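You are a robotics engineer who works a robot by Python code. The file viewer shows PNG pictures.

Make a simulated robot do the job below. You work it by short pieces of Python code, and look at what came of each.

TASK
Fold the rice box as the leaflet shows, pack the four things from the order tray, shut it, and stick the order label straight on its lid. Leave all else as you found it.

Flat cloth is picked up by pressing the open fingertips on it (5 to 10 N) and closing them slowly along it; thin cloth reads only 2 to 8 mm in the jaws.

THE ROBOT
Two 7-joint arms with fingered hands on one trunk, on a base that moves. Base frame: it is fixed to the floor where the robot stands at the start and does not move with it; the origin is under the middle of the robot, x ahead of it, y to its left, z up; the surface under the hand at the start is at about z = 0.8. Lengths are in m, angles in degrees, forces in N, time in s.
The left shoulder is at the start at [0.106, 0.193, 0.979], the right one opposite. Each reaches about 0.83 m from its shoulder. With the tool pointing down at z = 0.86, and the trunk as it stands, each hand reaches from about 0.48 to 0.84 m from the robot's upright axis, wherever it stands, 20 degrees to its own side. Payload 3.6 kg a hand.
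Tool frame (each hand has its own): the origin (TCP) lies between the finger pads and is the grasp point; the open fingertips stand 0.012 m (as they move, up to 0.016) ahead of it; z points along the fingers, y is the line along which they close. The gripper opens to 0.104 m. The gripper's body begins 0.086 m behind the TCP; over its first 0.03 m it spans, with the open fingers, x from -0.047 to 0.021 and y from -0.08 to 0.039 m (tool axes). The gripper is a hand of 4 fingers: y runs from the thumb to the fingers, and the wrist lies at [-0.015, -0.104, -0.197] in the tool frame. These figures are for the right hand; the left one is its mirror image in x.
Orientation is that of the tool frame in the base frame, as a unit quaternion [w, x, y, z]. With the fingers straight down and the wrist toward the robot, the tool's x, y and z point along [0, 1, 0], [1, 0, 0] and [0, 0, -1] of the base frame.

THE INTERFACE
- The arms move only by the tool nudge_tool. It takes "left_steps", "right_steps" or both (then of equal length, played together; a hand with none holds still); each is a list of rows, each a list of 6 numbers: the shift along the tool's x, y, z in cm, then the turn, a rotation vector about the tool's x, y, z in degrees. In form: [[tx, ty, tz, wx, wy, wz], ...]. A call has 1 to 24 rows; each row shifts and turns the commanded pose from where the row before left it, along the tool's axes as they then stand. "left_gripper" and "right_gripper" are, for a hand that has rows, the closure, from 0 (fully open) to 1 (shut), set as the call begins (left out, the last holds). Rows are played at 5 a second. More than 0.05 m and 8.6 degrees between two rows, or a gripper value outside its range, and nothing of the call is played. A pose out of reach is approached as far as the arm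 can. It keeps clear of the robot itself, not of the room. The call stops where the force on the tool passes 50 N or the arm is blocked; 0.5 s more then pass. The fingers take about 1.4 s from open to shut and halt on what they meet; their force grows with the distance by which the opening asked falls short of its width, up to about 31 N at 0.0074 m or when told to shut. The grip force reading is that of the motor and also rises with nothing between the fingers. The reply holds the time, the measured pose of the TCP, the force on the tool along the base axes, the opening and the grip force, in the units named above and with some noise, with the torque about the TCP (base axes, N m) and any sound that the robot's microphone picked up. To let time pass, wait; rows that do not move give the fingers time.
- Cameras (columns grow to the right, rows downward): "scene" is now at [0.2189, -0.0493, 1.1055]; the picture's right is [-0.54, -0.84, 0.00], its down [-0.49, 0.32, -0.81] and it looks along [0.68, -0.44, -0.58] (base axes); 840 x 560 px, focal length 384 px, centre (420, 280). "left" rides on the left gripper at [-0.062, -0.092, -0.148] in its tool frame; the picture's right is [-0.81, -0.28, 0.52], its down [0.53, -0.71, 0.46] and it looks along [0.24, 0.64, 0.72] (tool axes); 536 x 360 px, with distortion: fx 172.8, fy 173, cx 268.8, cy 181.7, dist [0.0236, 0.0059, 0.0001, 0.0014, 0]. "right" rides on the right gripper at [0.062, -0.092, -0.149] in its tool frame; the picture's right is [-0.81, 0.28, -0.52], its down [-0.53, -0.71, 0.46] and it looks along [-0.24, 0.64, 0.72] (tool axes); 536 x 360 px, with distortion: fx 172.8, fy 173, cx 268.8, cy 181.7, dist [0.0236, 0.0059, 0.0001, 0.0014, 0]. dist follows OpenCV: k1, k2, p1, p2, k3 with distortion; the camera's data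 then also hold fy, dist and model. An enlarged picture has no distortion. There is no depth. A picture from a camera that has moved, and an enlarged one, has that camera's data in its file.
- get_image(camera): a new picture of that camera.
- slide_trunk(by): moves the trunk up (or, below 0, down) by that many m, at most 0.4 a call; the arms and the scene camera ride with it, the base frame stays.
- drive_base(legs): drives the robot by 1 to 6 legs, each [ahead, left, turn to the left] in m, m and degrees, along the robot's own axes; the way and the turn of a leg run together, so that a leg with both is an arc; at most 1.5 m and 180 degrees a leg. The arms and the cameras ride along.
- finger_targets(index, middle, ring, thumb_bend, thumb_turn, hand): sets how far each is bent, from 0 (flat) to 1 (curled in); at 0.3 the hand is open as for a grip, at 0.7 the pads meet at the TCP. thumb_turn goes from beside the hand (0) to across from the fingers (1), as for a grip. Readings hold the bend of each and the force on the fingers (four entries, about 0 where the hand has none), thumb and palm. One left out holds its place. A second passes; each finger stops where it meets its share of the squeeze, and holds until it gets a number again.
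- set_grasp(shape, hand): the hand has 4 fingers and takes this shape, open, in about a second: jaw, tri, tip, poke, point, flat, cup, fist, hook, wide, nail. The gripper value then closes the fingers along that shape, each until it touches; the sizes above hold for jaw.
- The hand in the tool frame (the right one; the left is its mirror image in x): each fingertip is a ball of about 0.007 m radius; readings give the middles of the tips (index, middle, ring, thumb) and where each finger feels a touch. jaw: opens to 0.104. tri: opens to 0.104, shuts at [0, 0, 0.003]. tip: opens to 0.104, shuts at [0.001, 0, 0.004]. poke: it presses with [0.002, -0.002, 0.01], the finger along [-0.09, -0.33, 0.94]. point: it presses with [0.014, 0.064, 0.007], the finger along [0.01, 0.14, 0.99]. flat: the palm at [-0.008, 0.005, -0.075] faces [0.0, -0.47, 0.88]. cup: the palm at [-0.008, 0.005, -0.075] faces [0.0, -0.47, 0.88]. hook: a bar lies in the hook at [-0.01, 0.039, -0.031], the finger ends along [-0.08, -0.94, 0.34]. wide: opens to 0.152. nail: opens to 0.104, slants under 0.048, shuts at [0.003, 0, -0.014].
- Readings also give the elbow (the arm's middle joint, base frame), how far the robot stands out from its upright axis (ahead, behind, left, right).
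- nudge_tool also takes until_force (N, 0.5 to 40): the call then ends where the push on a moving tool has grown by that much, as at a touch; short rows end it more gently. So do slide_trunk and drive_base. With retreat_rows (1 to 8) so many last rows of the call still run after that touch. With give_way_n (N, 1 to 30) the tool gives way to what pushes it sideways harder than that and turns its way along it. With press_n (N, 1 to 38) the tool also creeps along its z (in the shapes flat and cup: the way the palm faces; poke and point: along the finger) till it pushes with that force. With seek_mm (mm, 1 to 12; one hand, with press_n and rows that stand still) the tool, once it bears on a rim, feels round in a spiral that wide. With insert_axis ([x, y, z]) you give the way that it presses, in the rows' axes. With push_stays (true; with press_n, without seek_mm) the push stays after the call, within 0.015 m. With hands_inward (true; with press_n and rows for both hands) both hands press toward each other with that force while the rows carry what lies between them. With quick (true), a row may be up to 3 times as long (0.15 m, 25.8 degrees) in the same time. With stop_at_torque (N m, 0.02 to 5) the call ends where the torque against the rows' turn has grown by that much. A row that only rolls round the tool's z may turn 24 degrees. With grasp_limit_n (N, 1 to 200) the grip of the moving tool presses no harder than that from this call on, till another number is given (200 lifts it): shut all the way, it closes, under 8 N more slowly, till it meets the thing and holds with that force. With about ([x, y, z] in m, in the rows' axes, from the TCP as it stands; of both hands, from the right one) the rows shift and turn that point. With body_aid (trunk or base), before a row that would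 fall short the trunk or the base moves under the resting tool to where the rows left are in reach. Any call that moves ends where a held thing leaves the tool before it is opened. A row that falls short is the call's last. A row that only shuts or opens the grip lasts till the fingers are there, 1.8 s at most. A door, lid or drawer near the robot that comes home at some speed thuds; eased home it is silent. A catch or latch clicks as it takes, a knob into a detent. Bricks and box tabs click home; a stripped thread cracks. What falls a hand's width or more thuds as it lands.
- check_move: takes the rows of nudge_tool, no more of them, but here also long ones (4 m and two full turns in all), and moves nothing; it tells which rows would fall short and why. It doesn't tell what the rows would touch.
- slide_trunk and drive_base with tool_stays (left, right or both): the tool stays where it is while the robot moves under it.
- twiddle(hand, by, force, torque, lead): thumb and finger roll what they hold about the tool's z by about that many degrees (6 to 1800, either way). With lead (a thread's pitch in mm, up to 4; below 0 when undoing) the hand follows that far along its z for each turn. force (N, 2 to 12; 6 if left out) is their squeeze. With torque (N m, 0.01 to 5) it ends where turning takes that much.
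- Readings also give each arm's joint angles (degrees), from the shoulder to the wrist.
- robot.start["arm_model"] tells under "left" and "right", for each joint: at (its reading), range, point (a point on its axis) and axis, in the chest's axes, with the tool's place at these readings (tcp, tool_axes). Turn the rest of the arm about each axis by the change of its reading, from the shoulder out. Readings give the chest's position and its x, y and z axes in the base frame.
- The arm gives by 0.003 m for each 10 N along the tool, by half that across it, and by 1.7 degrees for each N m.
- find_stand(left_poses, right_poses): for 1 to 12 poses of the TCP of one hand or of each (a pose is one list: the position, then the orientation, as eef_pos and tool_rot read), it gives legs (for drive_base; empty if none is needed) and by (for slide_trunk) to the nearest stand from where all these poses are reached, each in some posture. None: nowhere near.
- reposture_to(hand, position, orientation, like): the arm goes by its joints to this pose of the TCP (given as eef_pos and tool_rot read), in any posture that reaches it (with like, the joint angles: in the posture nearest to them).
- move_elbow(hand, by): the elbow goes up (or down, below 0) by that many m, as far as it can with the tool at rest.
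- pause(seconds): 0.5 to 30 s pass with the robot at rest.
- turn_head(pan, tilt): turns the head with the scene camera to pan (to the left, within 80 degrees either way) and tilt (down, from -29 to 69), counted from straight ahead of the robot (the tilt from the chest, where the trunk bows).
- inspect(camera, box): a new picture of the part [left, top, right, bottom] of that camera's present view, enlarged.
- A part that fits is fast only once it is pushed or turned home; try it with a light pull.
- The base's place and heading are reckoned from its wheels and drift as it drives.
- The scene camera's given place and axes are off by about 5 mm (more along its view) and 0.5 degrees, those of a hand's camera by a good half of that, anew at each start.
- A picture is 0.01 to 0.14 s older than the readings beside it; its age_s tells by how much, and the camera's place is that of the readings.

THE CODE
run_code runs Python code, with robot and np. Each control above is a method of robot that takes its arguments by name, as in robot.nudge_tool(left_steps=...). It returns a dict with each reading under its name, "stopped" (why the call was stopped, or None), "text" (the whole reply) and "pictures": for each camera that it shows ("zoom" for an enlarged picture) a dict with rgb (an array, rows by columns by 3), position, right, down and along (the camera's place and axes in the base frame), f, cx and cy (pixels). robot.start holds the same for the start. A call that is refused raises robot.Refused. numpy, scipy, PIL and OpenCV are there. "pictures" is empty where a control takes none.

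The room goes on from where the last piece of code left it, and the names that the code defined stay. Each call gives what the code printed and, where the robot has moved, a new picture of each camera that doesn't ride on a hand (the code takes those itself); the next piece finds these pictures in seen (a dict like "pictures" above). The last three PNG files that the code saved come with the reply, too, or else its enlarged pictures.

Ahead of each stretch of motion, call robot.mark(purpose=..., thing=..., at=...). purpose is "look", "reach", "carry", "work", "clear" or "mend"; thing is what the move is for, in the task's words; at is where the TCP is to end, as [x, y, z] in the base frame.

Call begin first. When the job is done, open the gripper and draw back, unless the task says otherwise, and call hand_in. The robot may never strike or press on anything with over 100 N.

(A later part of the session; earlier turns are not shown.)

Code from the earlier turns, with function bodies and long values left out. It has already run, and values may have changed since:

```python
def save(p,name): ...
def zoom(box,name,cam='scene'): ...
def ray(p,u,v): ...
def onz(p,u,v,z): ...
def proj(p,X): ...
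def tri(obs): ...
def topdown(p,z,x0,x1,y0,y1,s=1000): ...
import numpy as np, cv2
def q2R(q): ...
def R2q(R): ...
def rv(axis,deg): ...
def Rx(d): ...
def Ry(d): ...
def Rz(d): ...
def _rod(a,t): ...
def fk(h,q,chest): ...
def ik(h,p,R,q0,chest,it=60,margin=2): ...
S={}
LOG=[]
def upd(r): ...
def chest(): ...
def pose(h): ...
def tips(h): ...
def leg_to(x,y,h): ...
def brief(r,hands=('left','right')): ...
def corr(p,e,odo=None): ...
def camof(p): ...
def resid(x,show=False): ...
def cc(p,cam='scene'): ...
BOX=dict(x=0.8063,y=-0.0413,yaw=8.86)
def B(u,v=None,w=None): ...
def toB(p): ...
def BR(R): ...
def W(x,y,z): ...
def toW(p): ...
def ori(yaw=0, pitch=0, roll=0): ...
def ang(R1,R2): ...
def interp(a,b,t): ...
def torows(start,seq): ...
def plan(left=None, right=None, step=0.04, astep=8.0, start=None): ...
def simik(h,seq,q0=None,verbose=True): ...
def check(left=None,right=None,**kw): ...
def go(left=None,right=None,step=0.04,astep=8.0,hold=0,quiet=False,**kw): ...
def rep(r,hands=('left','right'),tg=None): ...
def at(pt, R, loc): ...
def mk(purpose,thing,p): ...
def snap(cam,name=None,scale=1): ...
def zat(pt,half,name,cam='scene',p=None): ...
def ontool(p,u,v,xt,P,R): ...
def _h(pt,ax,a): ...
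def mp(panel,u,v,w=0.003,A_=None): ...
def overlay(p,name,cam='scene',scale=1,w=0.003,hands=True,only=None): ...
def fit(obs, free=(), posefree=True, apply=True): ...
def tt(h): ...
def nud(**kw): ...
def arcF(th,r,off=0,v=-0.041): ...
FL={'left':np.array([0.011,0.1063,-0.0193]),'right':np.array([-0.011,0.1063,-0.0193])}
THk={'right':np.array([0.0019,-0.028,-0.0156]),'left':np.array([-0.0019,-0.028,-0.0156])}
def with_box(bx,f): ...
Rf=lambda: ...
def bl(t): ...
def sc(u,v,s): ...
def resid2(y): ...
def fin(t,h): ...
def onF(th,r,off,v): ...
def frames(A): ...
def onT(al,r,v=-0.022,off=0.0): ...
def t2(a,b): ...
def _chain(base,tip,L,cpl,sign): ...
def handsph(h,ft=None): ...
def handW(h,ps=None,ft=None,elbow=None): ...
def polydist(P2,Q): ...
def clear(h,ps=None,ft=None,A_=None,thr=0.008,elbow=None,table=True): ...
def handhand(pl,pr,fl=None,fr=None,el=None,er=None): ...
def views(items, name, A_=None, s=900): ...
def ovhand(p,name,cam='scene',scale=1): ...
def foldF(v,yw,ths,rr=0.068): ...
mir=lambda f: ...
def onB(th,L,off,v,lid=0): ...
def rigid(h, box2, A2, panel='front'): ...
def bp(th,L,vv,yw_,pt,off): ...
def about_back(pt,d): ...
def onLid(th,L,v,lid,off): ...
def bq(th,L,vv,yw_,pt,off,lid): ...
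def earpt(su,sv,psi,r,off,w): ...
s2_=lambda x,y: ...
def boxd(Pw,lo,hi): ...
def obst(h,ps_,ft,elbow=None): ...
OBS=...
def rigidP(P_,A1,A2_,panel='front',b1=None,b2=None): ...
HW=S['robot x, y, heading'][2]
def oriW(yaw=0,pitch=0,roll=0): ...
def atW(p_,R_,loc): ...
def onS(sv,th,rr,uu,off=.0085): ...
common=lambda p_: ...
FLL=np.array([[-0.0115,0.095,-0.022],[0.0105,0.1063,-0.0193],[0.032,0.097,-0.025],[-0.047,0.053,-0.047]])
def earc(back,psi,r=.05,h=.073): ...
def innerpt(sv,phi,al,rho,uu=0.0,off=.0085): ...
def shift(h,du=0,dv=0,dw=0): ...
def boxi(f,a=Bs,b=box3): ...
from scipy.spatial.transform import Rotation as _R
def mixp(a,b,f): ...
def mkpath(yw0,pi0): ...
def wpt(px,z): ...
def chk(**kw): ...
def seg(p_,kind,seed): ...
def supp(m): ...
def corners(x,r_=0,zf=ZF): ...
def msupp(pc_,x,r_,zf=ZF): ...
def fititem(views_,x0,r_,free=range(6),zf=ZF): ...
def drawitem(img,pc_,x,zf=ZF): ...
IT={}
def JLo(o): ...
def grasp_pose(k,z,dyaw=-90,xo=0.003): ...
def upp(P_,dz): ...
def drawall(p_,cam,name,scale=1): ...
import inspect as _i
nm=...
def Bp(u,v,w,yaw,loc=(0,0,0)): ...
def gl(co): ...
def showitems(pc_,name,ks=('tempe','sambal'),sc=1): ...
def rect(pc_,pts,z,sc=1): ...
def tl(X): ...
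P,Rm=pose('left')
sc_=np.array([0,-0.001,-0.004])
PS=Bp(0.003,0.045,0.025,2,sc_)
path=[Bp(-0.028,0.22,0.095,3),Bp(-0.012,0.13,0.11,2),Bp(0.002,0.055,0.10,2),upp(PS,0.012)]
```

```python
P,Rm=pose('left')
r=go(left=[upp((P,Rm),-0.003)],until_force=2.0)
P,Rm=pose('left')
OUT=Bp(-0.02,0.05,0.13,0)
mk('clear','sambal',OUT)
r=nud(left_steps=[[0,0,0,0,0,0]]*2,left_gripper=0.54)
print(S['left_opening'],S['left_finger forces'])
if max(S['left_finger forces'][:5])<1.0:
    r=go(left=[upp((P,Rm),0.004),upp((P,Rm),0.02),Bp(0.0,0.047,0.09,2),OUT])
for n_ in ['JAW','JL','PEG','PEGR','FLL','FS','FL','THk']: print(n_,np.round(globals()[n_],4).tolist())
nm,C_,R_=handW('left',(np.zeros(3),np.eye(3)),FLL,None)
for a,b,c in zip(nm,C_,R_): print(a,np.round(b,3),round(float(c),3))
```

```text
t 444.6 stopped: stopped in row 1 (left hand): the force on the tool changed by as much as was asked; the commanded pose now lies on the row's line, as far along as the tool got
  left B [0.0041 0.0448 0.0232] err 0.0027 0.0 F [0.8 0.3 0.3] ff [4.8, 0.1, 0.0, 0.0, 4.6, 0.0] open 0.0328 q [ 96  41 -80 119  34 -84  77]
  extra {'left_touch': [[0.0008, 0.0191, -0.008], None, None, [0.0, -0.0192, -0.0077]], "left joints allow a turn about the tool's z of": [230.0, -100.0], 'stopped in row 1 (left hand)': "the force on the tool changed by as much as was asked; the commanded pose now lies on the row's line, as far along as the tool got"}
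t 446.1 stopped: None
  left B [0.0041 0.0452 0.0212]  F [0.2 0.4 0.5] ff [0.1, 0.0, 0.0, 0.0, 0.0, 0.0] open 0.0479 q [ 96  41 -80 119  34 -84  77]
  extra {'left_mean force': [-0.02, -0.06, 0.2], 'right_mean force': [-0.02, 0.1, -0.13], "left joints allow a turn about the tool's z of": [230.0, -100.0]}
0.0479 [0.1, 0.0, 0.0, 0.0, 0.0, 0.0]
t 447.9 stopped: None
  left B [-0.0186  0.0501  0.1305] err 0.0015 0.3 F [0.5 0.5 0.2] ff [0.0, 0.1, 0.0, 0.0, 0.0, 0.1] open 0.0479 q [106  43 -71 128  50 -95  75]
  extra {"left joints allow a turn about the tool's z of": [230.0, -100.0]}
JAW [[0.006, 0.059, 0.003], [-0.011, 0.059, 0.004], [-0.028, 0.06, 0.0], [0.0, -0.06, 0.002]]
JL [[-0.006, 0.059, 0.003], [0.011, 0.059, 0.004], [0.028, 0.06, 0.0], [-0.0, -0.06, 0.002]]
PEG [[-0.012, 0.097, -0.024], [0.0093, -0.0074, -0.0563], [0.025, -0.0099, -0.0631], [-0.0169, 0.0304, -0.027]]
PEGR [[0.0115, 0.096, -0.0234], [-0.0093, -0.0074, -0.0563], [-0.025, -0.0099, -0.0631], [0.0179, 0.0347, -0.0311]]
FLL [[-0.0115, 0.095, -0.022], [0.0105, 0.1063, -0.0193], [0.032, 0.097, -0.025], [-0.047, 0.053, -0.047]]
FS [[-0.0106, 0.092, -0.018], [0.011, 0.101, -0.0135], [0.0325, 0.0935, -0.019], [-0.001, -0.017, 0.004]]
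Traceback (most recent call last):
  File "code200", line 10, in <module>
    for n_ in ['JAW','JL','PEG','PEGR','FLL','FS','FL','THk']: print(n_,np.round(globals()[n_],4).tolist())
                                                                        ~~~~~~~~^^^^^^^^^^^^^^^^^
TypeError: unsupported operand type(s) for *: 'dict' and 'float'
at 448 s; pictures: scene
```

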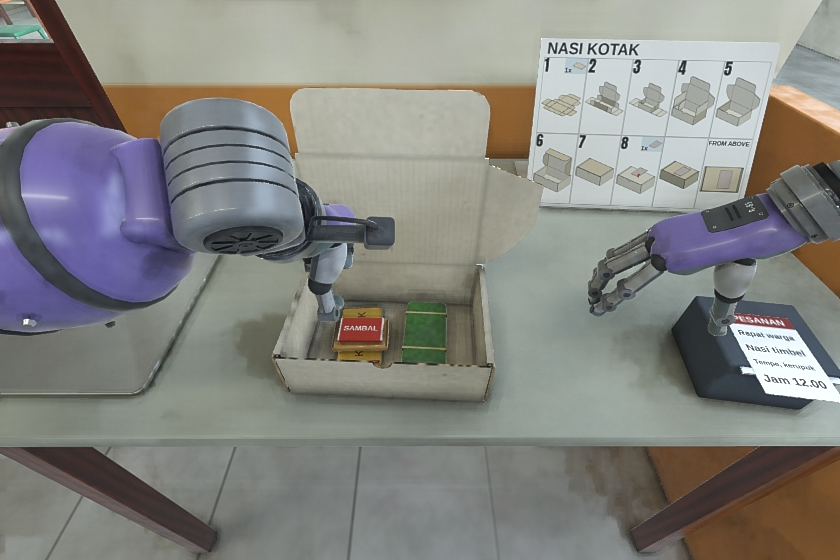

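```python
print(FL,THk)
nm,C_,R_=handW('left',(np.zeros(3),np.eye(3)),FLL,None)
for a,b,c in zip(nm,C_,R_): print(a,np.round(b,3),round(float(c),3))
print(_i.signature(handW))
for r_ in LOG:
    if r_.get('left_shape')=='flat' : 
        print(r_['time'],r_['left_bend'],r_['left_fingertips']); break
seenb=set()
for r_ in LOG:
    for h in ('left','right'):
        if h+'_bend' in r_:
            k=(h,tuple(np.round(np.array(r_[h+'_bend'])*10).astype(int)))
            if k not in seenb and r_[h+'_bend'][0]<0.28:
                seenb.add(k); print(r_['time'],h,r_[h+'_shape'],r_[h+'_bend'],r_[h+'_fingertips'])
z=zoom([525,125,775,215],'z1.png')
```

```text
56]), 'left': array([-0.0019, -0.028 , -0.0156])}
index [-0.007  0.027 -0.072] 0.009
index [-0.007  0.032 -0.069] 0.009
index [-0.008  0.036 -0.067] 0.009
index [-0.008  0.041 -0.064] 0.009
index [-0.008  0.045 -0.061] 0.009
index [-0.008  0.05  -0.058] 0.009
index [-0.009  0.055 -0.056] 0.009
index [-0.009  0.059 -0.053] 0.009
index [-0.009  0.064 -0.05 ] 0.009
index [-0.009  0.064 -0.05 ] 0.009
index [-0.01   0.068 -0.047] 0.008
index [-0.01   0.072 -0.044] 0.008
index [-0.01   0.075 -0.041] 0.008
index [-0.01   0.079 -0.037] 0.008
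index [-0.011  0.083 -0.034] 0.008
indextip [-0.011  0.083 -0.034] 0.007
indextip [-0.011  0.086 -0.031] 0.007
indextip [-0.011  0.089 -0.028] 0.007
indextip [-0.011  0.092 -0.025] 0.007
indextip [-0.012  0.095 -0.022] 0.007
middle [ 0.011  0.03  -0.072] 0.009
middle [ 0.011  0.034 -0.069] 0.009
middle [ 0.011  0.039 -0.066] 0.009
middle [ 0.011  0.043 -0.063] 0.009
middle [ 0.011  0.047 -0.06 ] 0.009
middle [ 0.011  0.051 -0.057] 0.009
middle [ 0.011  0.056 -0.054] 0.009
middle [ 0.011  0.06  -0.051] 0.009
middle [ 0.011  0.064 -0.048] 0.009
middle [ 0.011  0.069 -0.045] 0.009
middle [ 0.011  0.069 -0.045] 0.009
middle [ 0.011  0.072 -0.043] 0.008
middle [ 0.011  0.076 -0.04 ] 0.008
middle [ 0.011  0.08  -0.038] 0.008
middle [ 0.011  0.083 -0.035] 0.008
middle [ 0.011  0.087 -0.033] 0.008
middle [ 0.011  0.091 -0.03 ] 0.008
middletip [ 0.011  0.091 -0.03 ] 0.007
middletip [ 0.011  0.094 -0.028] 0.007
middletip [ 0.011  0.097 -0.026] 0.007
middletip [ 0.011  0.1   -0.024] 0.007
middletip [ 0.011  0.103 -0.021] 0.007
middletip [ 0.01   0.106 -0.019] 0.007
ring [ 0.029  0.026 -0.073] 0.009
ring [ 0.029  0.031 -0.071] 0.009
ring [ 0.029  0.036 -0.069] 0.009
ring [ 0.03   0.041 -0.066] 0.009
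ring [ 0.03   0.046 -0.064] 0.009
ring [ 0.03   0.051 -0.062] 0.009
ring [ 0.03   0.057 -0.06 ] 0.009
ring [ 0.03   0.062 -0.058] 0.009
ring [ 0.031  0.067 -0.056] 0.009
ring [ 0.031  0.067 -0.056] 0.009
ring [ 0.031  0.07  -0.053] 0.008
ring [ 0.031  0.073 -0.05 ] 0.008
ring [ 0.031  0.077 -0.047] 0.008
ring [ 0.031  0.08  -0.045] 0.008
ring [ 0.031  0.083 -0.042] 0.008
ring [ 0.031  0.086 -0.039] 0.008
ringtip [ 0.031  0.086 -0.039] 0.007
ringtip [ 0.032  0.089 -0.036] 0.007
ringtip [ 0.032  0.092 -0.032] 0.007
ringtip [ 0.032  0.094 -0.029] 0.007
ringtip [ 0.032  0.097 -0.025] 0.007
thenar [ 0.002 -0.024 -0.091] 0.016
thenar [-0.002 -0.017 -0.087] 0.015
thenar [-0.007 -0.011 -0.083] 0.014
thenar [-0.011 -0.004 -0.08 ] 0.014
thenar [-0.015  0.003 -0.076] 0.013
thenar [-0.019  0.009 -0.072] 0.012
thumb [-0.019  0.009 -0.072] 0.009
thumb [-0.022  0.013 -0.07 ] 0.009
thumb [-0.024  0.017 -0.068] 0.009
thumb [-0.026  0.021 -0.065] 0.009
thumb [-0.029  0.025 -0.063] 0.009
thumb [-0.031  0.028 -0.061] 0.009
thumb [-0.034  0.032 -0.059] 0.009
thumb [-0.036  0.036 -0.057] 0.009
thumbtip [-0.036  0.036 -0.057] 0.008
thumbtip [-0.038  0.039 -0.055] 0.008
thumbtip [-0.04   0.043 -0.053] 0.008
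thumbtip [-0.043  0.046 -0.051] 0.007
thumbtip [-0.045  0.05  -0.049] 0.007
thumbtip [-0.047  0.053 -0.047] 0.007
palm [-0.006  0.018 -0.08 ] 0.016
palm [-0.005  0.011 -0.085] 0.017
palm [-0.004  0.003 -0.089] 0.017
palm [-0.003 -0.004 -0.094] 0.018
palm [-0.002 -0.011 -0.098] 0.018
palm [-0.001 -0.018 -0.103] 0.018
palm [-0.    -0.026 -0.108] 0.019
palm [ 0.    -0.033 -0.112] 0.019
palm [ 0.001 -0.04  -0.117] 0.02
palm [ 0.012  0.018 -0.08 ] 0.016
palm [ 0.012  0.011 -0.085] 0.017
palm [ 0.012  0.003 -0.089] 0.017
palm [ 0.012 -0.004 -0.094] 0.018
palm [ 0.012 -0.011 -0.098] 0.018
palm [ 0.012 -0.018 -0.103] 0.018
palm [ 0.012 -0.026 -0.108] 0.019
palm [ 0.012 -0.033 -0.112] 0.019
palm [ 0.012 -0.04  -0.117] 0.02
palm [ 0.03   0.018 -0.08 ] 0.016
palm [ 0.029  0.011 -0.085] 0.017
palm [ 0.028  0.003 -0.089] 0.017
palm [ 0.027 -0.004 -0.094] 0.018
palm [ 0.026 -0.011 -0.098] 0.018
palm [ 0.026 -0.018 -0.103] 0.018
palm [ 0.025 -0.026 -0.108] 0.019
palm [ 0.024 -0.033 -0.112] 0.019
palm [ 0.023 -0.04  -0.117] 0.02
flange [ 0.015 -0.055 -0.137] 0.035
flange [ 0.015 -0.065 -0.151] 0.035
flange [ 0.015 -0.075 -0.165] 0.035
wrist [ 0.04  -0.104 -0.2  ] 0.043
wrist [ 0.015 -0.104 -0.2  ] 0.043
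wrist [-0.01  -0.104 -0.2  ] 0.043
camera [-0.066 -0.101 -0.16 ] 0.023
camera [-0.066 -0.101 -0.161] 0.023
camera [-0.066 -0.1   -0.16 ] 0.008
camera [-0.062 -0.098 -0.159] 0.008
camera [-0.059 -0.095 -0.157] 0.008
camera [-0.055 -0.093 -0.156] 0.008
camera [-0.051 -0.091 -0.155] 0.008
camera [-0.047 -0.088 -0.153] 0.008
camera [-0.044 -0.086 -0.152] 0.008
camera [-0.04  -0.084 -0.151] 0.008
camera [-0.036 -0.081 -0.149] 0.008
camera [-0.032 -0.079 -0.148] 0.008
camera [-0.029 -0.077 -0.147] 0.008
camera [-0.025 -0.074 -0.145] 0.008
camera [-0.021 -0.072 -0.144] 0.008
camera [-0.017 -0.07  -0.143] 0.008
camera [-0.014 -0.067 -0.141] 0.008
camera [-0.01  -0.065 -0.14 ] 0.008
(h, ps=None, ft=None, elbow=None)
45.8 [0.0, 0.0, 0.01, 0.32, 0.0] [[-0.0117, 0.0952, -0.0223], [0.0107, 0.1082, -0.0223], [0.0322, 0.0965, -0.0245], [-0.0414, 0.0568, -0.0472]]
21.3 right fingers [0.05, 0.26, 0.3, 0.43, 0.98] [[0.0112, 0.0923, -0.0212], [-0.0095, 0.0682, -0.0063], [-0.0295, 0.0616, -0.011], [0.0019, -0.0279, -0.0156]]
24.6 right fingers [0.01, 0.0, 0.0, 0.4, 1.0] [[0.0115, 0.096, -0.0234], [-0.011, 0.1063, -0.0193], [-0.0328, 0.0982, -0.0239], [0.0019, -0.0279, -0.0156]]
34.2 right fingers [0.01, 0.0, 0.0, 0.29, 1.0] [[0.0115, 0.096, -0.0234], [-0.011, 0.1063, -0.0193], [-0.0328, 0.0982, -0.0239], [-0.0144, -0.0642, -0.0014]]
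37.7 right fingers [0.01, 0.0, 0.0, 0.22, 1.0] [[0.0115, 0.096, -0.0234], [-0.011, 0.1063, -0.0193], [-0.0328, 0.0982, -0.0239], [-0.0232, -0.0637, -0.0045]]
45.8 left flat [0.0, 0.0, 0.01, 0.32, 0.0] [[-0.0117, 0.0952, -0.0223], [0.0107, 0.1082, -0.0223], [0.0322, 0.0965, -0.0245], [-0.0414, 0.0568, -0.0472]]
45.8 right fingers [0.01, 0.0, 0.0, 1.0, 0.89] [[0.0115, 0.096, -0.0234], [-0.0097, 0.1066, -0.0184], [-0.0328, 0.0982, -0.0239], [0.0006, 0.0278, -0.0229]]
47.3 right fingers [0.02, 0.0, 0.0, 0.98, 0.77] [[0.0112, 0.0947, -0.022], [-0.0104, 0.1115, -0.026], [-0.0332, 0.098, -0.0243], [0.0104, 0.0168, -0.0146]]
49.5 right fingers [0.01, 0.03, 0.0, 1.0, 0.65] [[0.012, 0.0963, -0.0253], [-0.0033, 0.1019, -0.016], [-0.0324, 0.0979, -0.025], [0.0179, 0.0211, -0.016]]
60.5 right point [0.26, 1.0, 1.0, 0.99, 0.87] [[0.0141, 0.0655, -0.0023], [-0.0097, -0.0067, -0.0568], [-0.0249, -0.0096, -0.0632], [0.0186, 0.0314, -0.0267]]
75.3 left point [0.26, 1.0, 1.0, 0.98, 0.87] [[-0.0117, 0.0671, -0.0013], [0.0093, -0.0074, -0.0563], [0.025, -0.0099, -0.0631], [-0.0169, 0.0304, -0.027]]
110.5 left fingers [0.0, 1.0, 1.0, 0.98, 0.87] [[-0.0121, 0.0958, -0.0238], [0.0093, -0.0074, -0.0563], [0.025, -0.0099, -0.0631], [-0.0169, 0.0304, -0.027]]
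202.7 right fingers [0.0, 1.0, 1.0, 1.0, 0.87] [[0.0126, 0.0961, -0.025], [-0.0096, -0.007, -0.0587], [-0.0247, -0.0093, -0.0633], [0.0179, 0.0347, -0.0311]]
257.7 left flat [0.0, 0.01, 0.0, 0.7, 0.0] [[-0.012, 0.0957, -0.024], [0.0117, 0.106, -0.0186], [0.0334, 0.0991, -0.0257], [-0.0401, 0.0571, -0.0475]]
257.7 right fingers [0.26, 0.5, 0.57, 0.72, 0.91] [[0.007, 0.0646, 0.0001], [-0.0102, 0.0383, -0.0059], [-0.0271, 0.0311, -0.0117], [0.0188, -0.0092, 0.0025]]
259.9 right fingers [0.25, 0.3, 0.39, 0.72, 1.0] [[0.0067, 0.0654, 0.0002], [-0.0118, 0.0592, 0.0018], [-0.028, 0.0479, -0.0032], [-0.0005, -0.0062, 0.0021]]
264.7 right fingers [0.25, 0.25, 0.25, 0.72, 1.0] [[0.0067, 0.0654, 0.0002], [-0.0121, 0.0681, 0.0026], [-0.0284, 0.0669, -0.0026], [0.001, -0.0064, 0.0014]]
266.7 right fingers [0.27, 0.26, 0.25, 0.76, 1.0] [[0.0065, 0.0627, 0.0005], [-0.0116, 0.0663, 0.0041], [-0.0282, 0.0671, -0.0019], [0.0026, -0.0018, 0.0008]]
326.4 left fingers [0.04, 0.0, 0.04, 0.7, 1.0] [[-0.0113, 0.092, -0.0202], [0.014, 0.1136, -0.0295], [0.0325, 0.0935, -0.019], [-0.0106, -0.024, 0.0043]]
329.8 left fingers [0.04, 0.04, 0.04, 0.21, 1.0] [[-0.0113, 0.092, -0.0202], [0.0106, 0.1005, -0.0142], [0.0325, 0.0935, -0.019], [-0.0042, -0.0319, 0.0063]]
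at 448 s; pictures: z1.png
```

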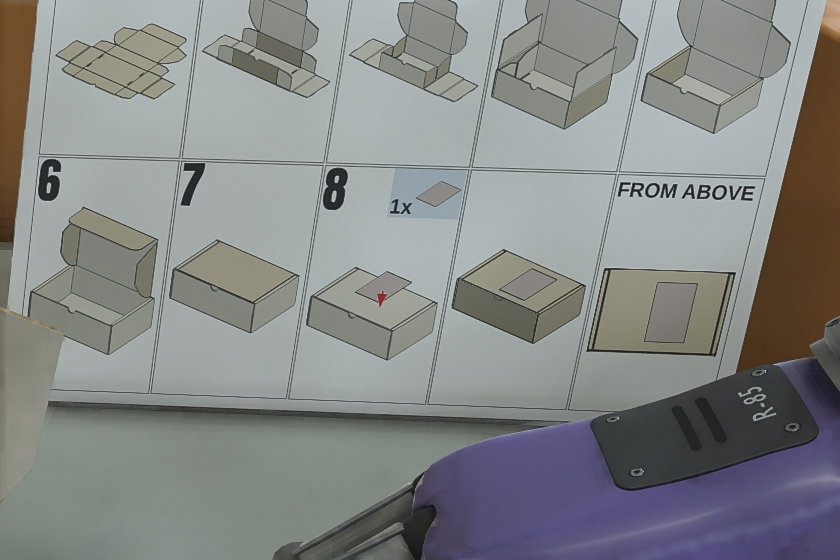

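```python
FLR=FLL*np.array([-1,1,1])
FDIR=np.array([0,0.82,0.572]); FDIR/=np.linalg.norm(FDIR); NDIR=np.array([0,-FDIR[2],FDIR[1]])
def Rx_(a): return _R.from_euler('x',a,degrees=True).as_matrix()
def Ry_(a): return _R.from_euler('y',a,degrees=True).as_matrix()
def flatp(h,pt,f,n,back=0.0,off=0.0):
    """middle finger's axis point `back` behind the tip centre, moved `off` toward the pad, goes to box point pt"""
    f=np.array(f,float); f/=np.linalg.norm(f); n=np.array(n,float); n-=f*(n@f); n/=np.linalg.norm(n)
    Mb=np.stack([np.cross(f,n),f,n],1); Mt=np.stack([np.cross(FDIR,NDIR),FDIR,NDIR],1)
    Rb=Mb@Mt.T
    tip=(FLL if h=='left' else FLR)[1]
    return at(pt,Rb,tip-back*FDIR+off*NDIR)
UH,WH=0.083,0.0795
def lidpt(g,L,d=0):
    g=np.radians(g); return np.array([UH-L*np.sin(g)-d*np.cos(g),WH+L*np.cos(g)-d*np.sin(g)])
def tucktip(g,t,s=0.074):
    a=np.radians(g+t); return lidpt(g,0.154)+s*np.array([-np.sin(a),np.cos(a)])
def tuckforce(g,t,g0=-5):
    Mt=0.24*min(1,(t+4)/36); Mg=0.25*min(1,(g-g0)/36)
    T=tucktip(g,t); r1=T-lidpt(g,0.154); r2=T-np.array([UH,WH])
    F=np.linalg.solve([[-r1[1],r1[0]],[-r2[1],r2[0]]],[Mt,Mg]); return F
def poseA(g,t,pitch,dr=0,yaw=-8,v=0.015):
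    T=tucktip(g,t); Rb=Ry_(-pitch)@Rz(yaw); n=Rb@[0,0,-1]
    return flatp('left',np.array([T[0],v,T[1]])+dr*n,Rb@[1,0,0],n,back=0.032,off=0.008)
SA=[(-5,0,-22),(3,1,-14),(10,4,-4),(11,15,5),(11,30,13),(11,45,18),(10,60,22),(9,75,24),(7,90,25),(5,104,25)]
for g,t,pi_ in SA:
    F=tuckforce(g,t); print(g,t,np.round(tucktip(g,t),3),'F %.1f ang %.0f'%(np.linalg.norm(F),np.degrees(np.arctan2(F[0],-F[1]))))
def fwd(ps,d=0.13): return [(p_[0]+Rz(HW)@np.array([d,0,0]),p_[1]) for p_ in ps]
PA=[poseA(*s) for s in SA]
P,Rm=pose('left')
pre=[poseA(-5,0,-22,-0.02)]
chk(left=fwd(pre+PA))
for q in (pre[0],PA[4],PA[-1]): chk(left=fwd(pre+[q]))
def poseB(h,psi,g=-4,al=10,pitch=-20,L=0.100,back=0.028,extra=0):
    sg=1 if h=='left' else -1
    ps=np.radians(psi); e=lidpt(g,L,0.069*np.sin(ps)); v=sg*(0.113+0.069*np.cos(ps))
    Rb=Rz(-sg*al)@Ry_(-pitch); n=Rb@np.array([0,-sg,0])
    return flatp(h,np.array([e[0],v,e[1]])+extra*n,Rb@[1,0,0],n,back=back,off=0.0085)
def poseC(h,g,vt=0.1165,al=10,pitch=-20,L=0.095,d=0.042):
    sg=1 if h=='left' else -1
    e=lidpt(g,L,d); Rb=Rz(-sg*al)@Ry_(-pitch); n=Rb@np.array([0,-sg,0])
    return flatp(h,np.array([e[0],sg*vt,e[1]]),Rb@[1,0,0],n)
for h in('left','right'):
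    for ps in ([poseB(h,0)],[poseB(h,0),poseB(h,50),poseC(h,0)],[poseB(h,0),poseB(h,50),poseC(h,0),poseC(h,25),poseC(h,55)]):
        chk(**{h:fwd(ps)})
```

```text
-5 0 [0.103 0.307] F 7715503183031178.0 ang 175
3 1 [0.07  0.307] F 17.5 ang 3
10 4 [0.038 0.303] F 5.6 ang 7
11 15 [0.021 0.297] F 7.0 ang 12
11 30 [0.005 0.287] F 7.5 ang 17
11 45 [-0.008  0.272] F 5.5 ang 20
10 60 [-0.013  0.256] F 4.3 ang 22
9 75 [-0.015  0.239] F 3.7 ang 23
7 90 [-0.009  0.223] F 3.4 ang 24
5 104 [-0.     0.209] F 3.3 ang 25
left rows 19 worst [0. 0. 6.] q [ 85  39 -81 112 -40 -63  93] elbowW [0.2899 0.3631 0.9665] every row is in reach 
left rows 8 worst [0. 0. 6.] q [121  26 -65  84  53 -77  46] elbowW [0.3709 0.3012 1.1287] every row is in reach 
left rows 12 worst [0. 0. 7.] q [ 99  41 -75 123  -6 -70  77] elbowW [0.3149 0.3729 1.0268] every row is in reach 
left rows 13 worst [ 0.  0. 12.] q [ 82  39 -78 112 -41 -61  91] elbowW [0.2849 0.3617 0.9582] every row is in reach 
left rows 11 worst [ 0.  0. 10.] q [ 82  52 -45  95  67 -33  97] elbowW [0.2528 0.4218 1.0027] every row is in reach 
left rows 15 worst [ 0.  0. 10.] q [ 73  52 -40 118  42 -42 123] elbowW [0.2313 0.4245 0.9801] every row is in reach 
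left rows 19 worst [ 0.  0. 10.] q [ 53  56 -37 127  25 -35 132] elbowW [0.1693 0.4387 0.9531] every row is in reach 
right rows 17 worst [ 0.     0.008 13.   ] q [ 96  49 -66 104  34 -34 139] elbowW [ 0.2871 -0.4158  1.0316] every row is in reach 
right rows 21 worst [ 0.     0.008 13.   ] q [ 90  44 -64 121  20 -53 151] elbowW [ 0.2938 -0.3962  1.0046] every row is in reach 
right rows 25 worst [ 0.     0.008 13.   ] q [ 76  47 -66 129   1 -53 159] elbowW [ 0.2507 -0.4069  0.9599] every row is in reach
at 448 s; pictures: scene
```

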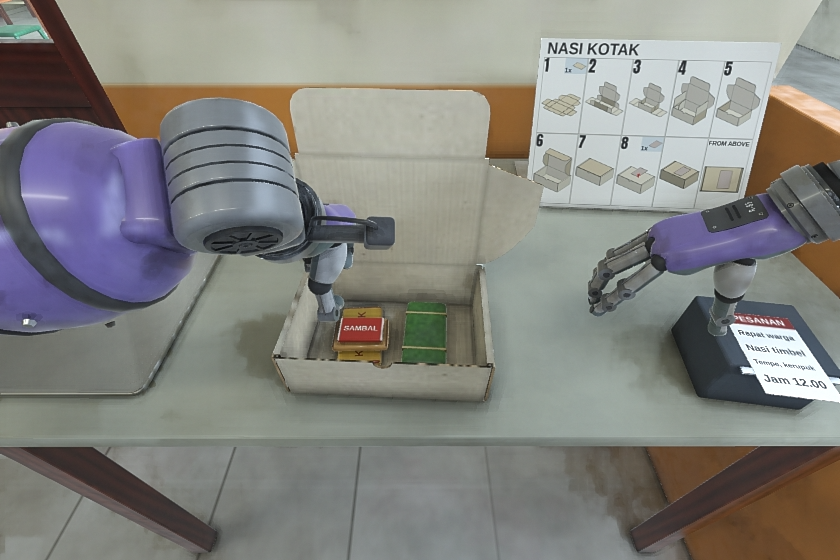

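```python
mk('reach',"lid's tuck flap",pre[0])
OBS0=[(n_,list(lo),list(hi)) for n_,lo,hi in OBS]; print(OBS0)
r=robot.drive_base(legs=[[-0.15,0,0]]); LOG.append(r); print(r['stopped'])
r=robot.set_grasp(shape='flat',hand='left'); LOG.append(r); rep(r); print(S['robot x, y, heading'],S['left_fingertips'],S['left_bend'])
p=snap('scene'); overlay(p,'ov.png','scene',2)
```

```text
[('printer', [0.425, -0.5, 0.8], [0.56, -0.345, 0.872]), ('label', [0.385, -0.462, 0.872], [0.51, -0.36, 0.878]), ('leaflet', [0.83, -0.65, 0.8], [0.92, -0.19, 1.1])]
None
t 450.6 stopped: None
  left B [-0.1685  0.0426  0.1309]  F [ 0.8 -0.4 -0.9] ff [0.0, 0.0, 0.1, 0.0, 0.0, 0.1] open 0.0959 q [106  43 -71 128  50 -96  75]
  right B [-0.1931 -0.296   0.1328]  F [ 0.3 -0.5  0.6] ff [0.0, 0.0, 0.0, 0.1, 0.1, 0.0] open 0.0989 q [105  75 -69 110 113 -68 -45]
[0.0856, 0.2713, -25.2] [[-0.0112, 0.0942, -0.022], [0.011, 0.1044, -0.0157], [0.0317, 0.09, -0.0164], [-0.0479, 0.052, -0.0468]] [0.02, 0.02, 0.07, 0.34, 0.23]
at 451 s; pictures: scene, ov.png
```

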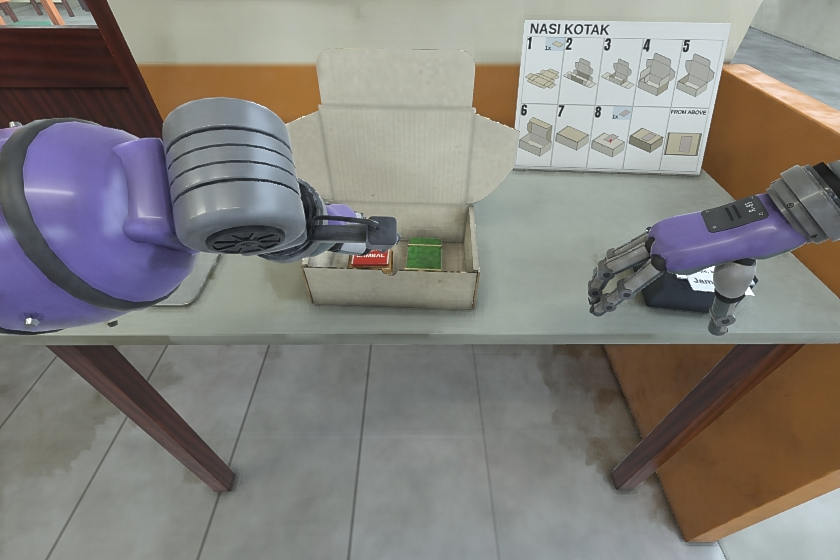

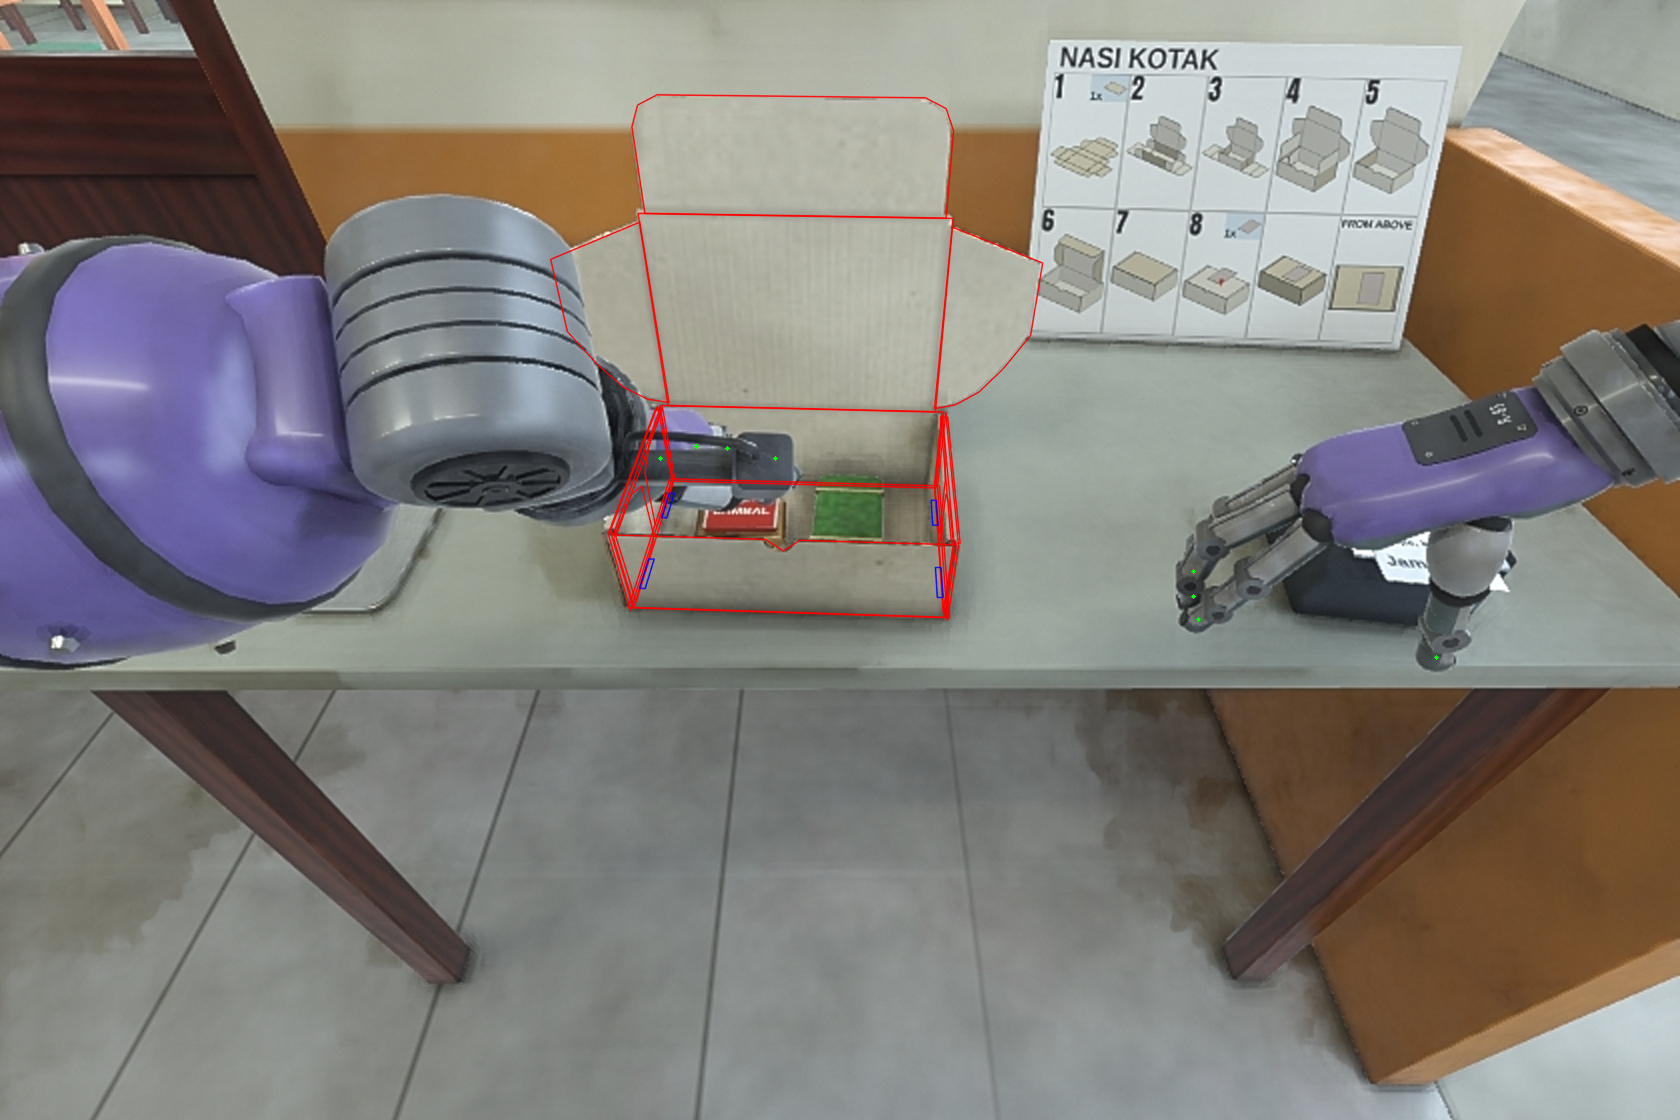

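```python
OBS[:]=[(n_,[lo[0]+0.15,lo[1]+0.005,lo[2]],[hi[0]+0.15,hi[1]+0.005,hi[2]]) for n_,lo,hi in OBS0]
za=zoom([300,35,530,188],'za.png'); overlay(za,'za.png','scene',1)
zb=zoom([290,185,490,318],'zb.png'); overlay(zb,'zb.png','scene',1)
pr=snap('right'); overlay(pr,'r.png','right',2)
```

```text
at 451 s; pictures: za.png, zb.png, r.png
```

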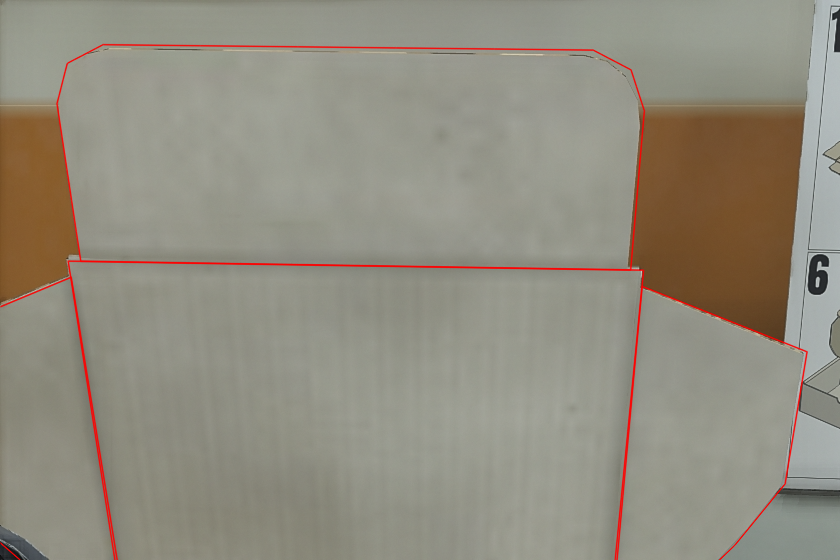

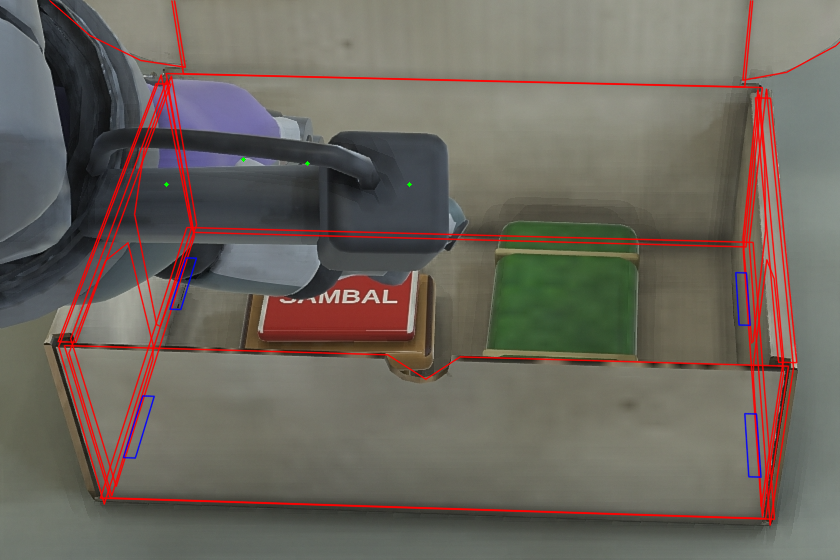

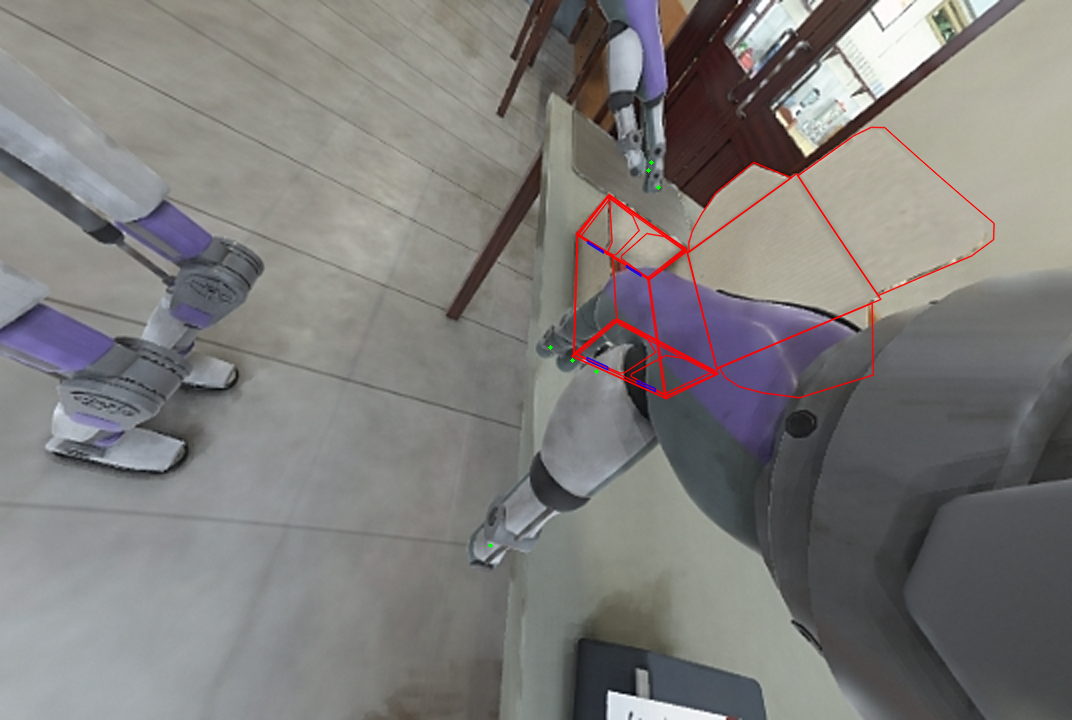

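```python
d_=Rz(BOX['yaw'])@np.array([0,0.002,0]); BOX['x']+=d_[0]; BOX['y']+=d_[1]
pre=poseA(-5,0,-22,-0.014)
via=(pre[0]+Rz(BOX['yaw'])@np.array([-0.07,0,0.005]),pre[1])
P0=pose('left')
for f_ in (.25,.5,.75): print(clear('left',mixp(P0,via,f_),FLL))
for f_ in (0,.5,.75,1): print(clear('left',mixp(via,pre,f_),FLL,thr=0.015))
chk(left=[via,pre])
mk('reach',"lid's tuck flap",pre)
r=go(left=[via,pre])
print(S['left_fingertips'],S['left_bend'])
pr=snap('right'); overlay(pr,'r.png','right',2)
pl=snap('left'); overlay(pl,'l.png','left',2)
```

```text
middletip-tuck:3 ringtip-tuck:6 indextip-tuck:9 middle-tuck:14
indextip-tuck:4 middletip-tuck:7 middle-tuck:7 ringtip-tuck:8 index-tuck:13 ring-tuck:14
index-tuck:11 indextip-tuck:12 middle-tuck:12
left rows 8 worst [0. 0. 7.] q [121  25 -66  80  53 -75  44] elbowW [0.3754 0.2975 1.127 ] every row is in reach 
t 452.7 stopped: None
  left B [0.0414 0.0093 0.2723] err 0.0018 0.6 F [-0.6 -0.2  0.6] ff [0.0, 0.1, 0.0, 0.0, 0.0, 0.1] open 0.0959 q [120  24 -64  79  52 -75  42]
  extra {"left joints allow a turn about the tool's z of": [70.0, -80.0]}
[[-0.0122, 0.0958, -0.0242], [0.011, 0.1058, -0.0205], [0.0321, 0.0986, -0.0241], [-0.0401, 0.0559, -0.0477]] [0.0, 0.0, 0.0, 0.7, 0.0]
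at 453 s; pictures: scene, r.png, l.png
```

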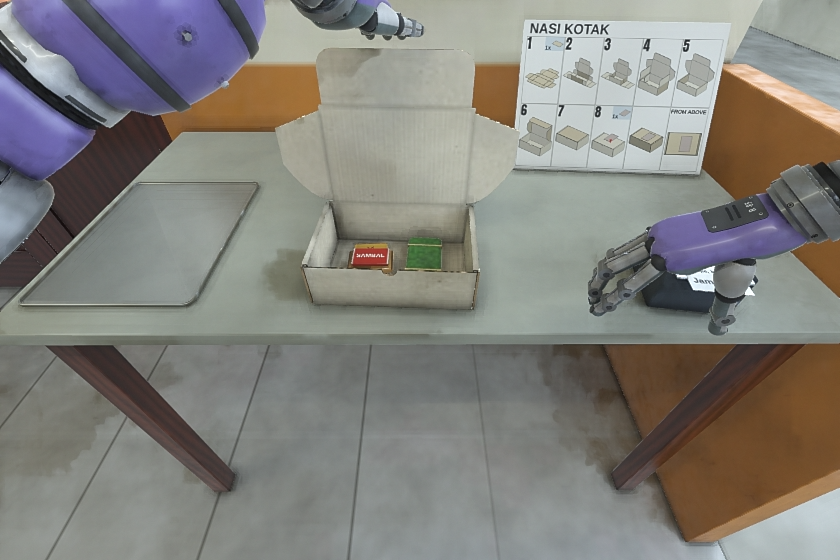

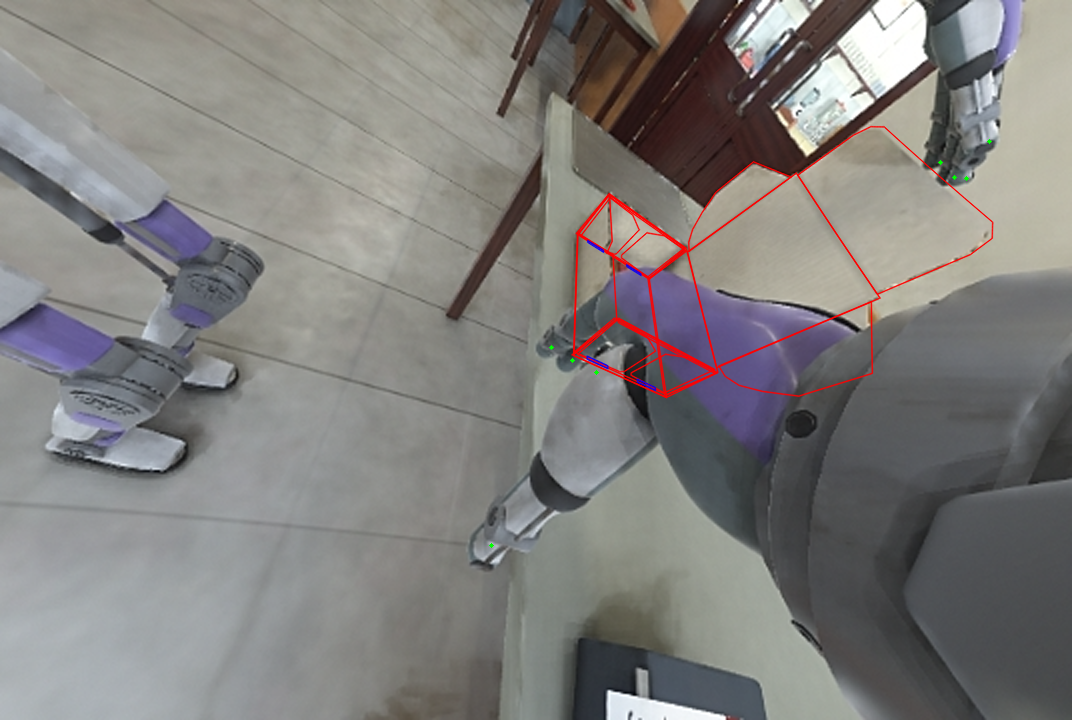

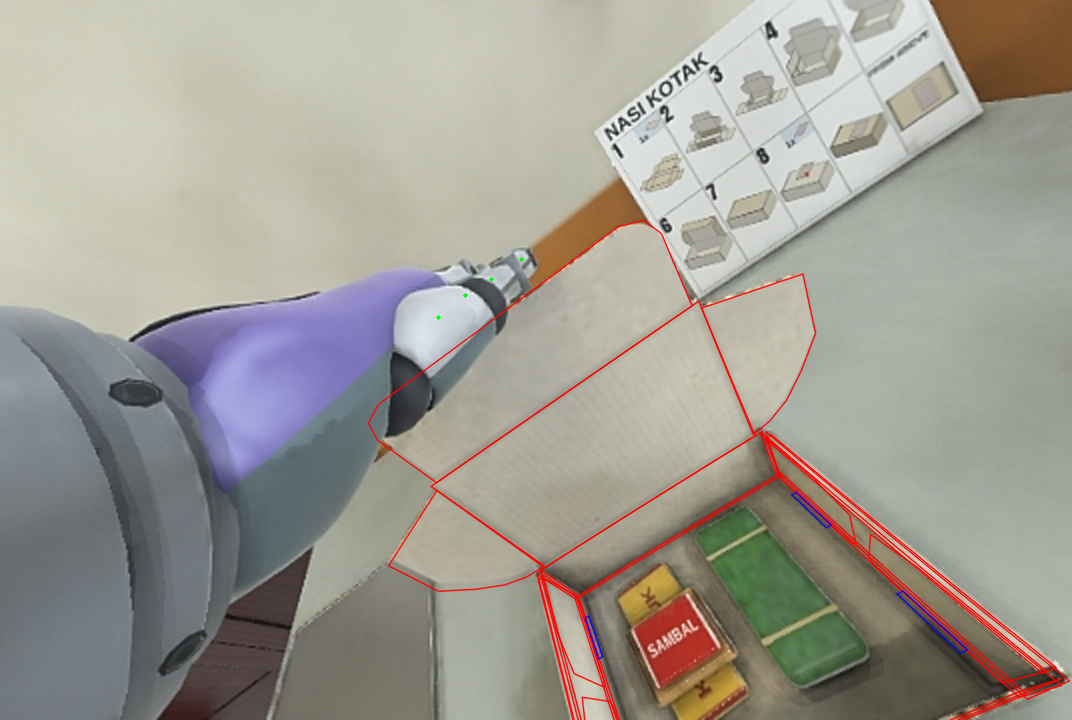

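```python
T0=poseA(-5,0,-22,0)
tg=upp(T0,-0.008)
mk('work',"lid's tuck flap",PA[-1])
r=go(left=[upp(T0,0.003),tg],until_force=2.0)
P,Rm=pose('left')
print(toB(P)-toB(T0[0]))
print([None if t is None else np.round(toB(P+Rm@np.array(t)),4) for t in (S.get('left_touch') or [])],S['left_fingertips'])
```

```text
t 454.4 stopped: stopped in row 2 (left hand): the force on the tool changed by as much as was asked; the commanded pose now lies on the row's line, as far along as the tool got
  left B [0.0358 0.0127 0.2544] err 0.0032 0.6 F [-0.1  0.3  1.7] ff [0.8, 0.0, 0.6, 0.0, 0.0, 0.1] open 0.0959 q [118  26 -66  84  50 -74  46]
  extra {'left_touch': [[-0.0116, 0.0829, -0.0306], None, [0.0323, 0.0779, -0.0354], None], "left joints allow a turn about the tool's z of": [80.0, -90.0], 'stopped in row 2 (left hand)': "the force on the tool changed by as much as was asked; the commanded pose now lies on the row's line, as far along as the tool got"}
[ 0.0005  0.002  -0.0055]
[array([ 0.1074, -0.0055,  0.3042]), None, array([0.107 , 0.0389, 0.3055]), None] [[-0.0129, 0.0977, -0.0243], [0.011, 0.1058, -0.0205], [0.0321, 0.0986, -0.0241], [-0.04, 0.0569, -0.0473]]
at 454 s; pictures: scene
```

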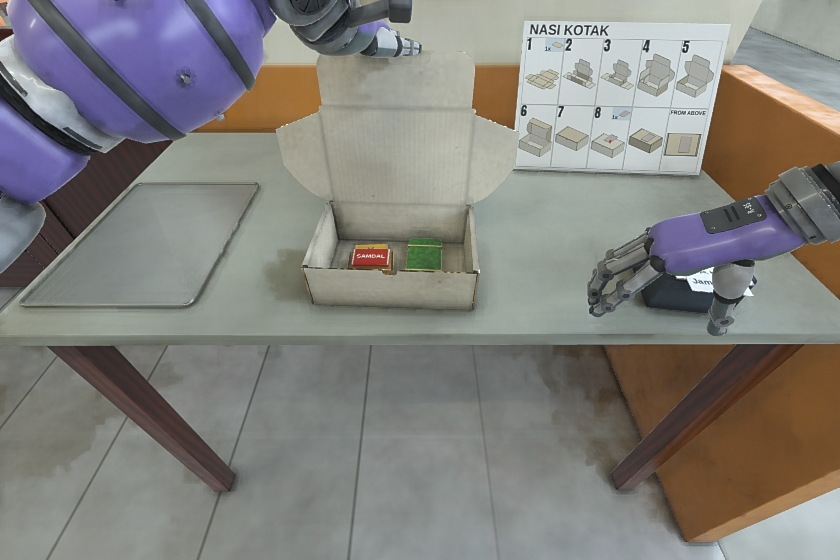

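```python
DR=0.0055
SA1=[(1,0,-16,DR),(7,2,-8,DR+.0005),(11,6,-1,DR+.002),(12,18,6,DR+.003),(11,32,13,DR+.003),(11,45,18,DR+.003)]
r=go(left=[poseA(*s) for s in SA1],step=0.014,astep=4)
P,Rm=pose('left')
print([None if t is None else np.round(toB(P+Rm@np.array(t)),4) for t in (S.get('left_touch') or [])],S['left_fingertips'])
pr=snap('right','r.png',2)
```

```text
t 457.3 stopped: None
  left B [-0.0312  0.0089  0.197 ] err 0.0132 2.1 F [-4.9  0.8 13.9] ff [8.2, 2.6, 4.7, 0.0, 0.0, 0.1] open 0.0 q [ 92  41 -74 120 -20 -65  80]
  extra {'left_touch': [[-0.0103, 0.0888, -0.0301], [0.0109, 0.0856, -0.0319], [0.0335, 0.0831, -0.0342], None], "left joints allow a turn about the tool's z of": [100.0, -130.0]}
[array([-0.0068, -0.0089,  0.2863]), array([-0.0073,  0.0126,  0.2857]), array([-0.0076,  0.0354,  0.2861]), None] [[-0.0127, 0.098, -0.0278], [0.0103, 0.1083, -0.0209], [0.0329, 0.0981, -0.0254], [-0.04, 0.0569, -0.0473]]
at 457 s; pictures: scene, r.png
```

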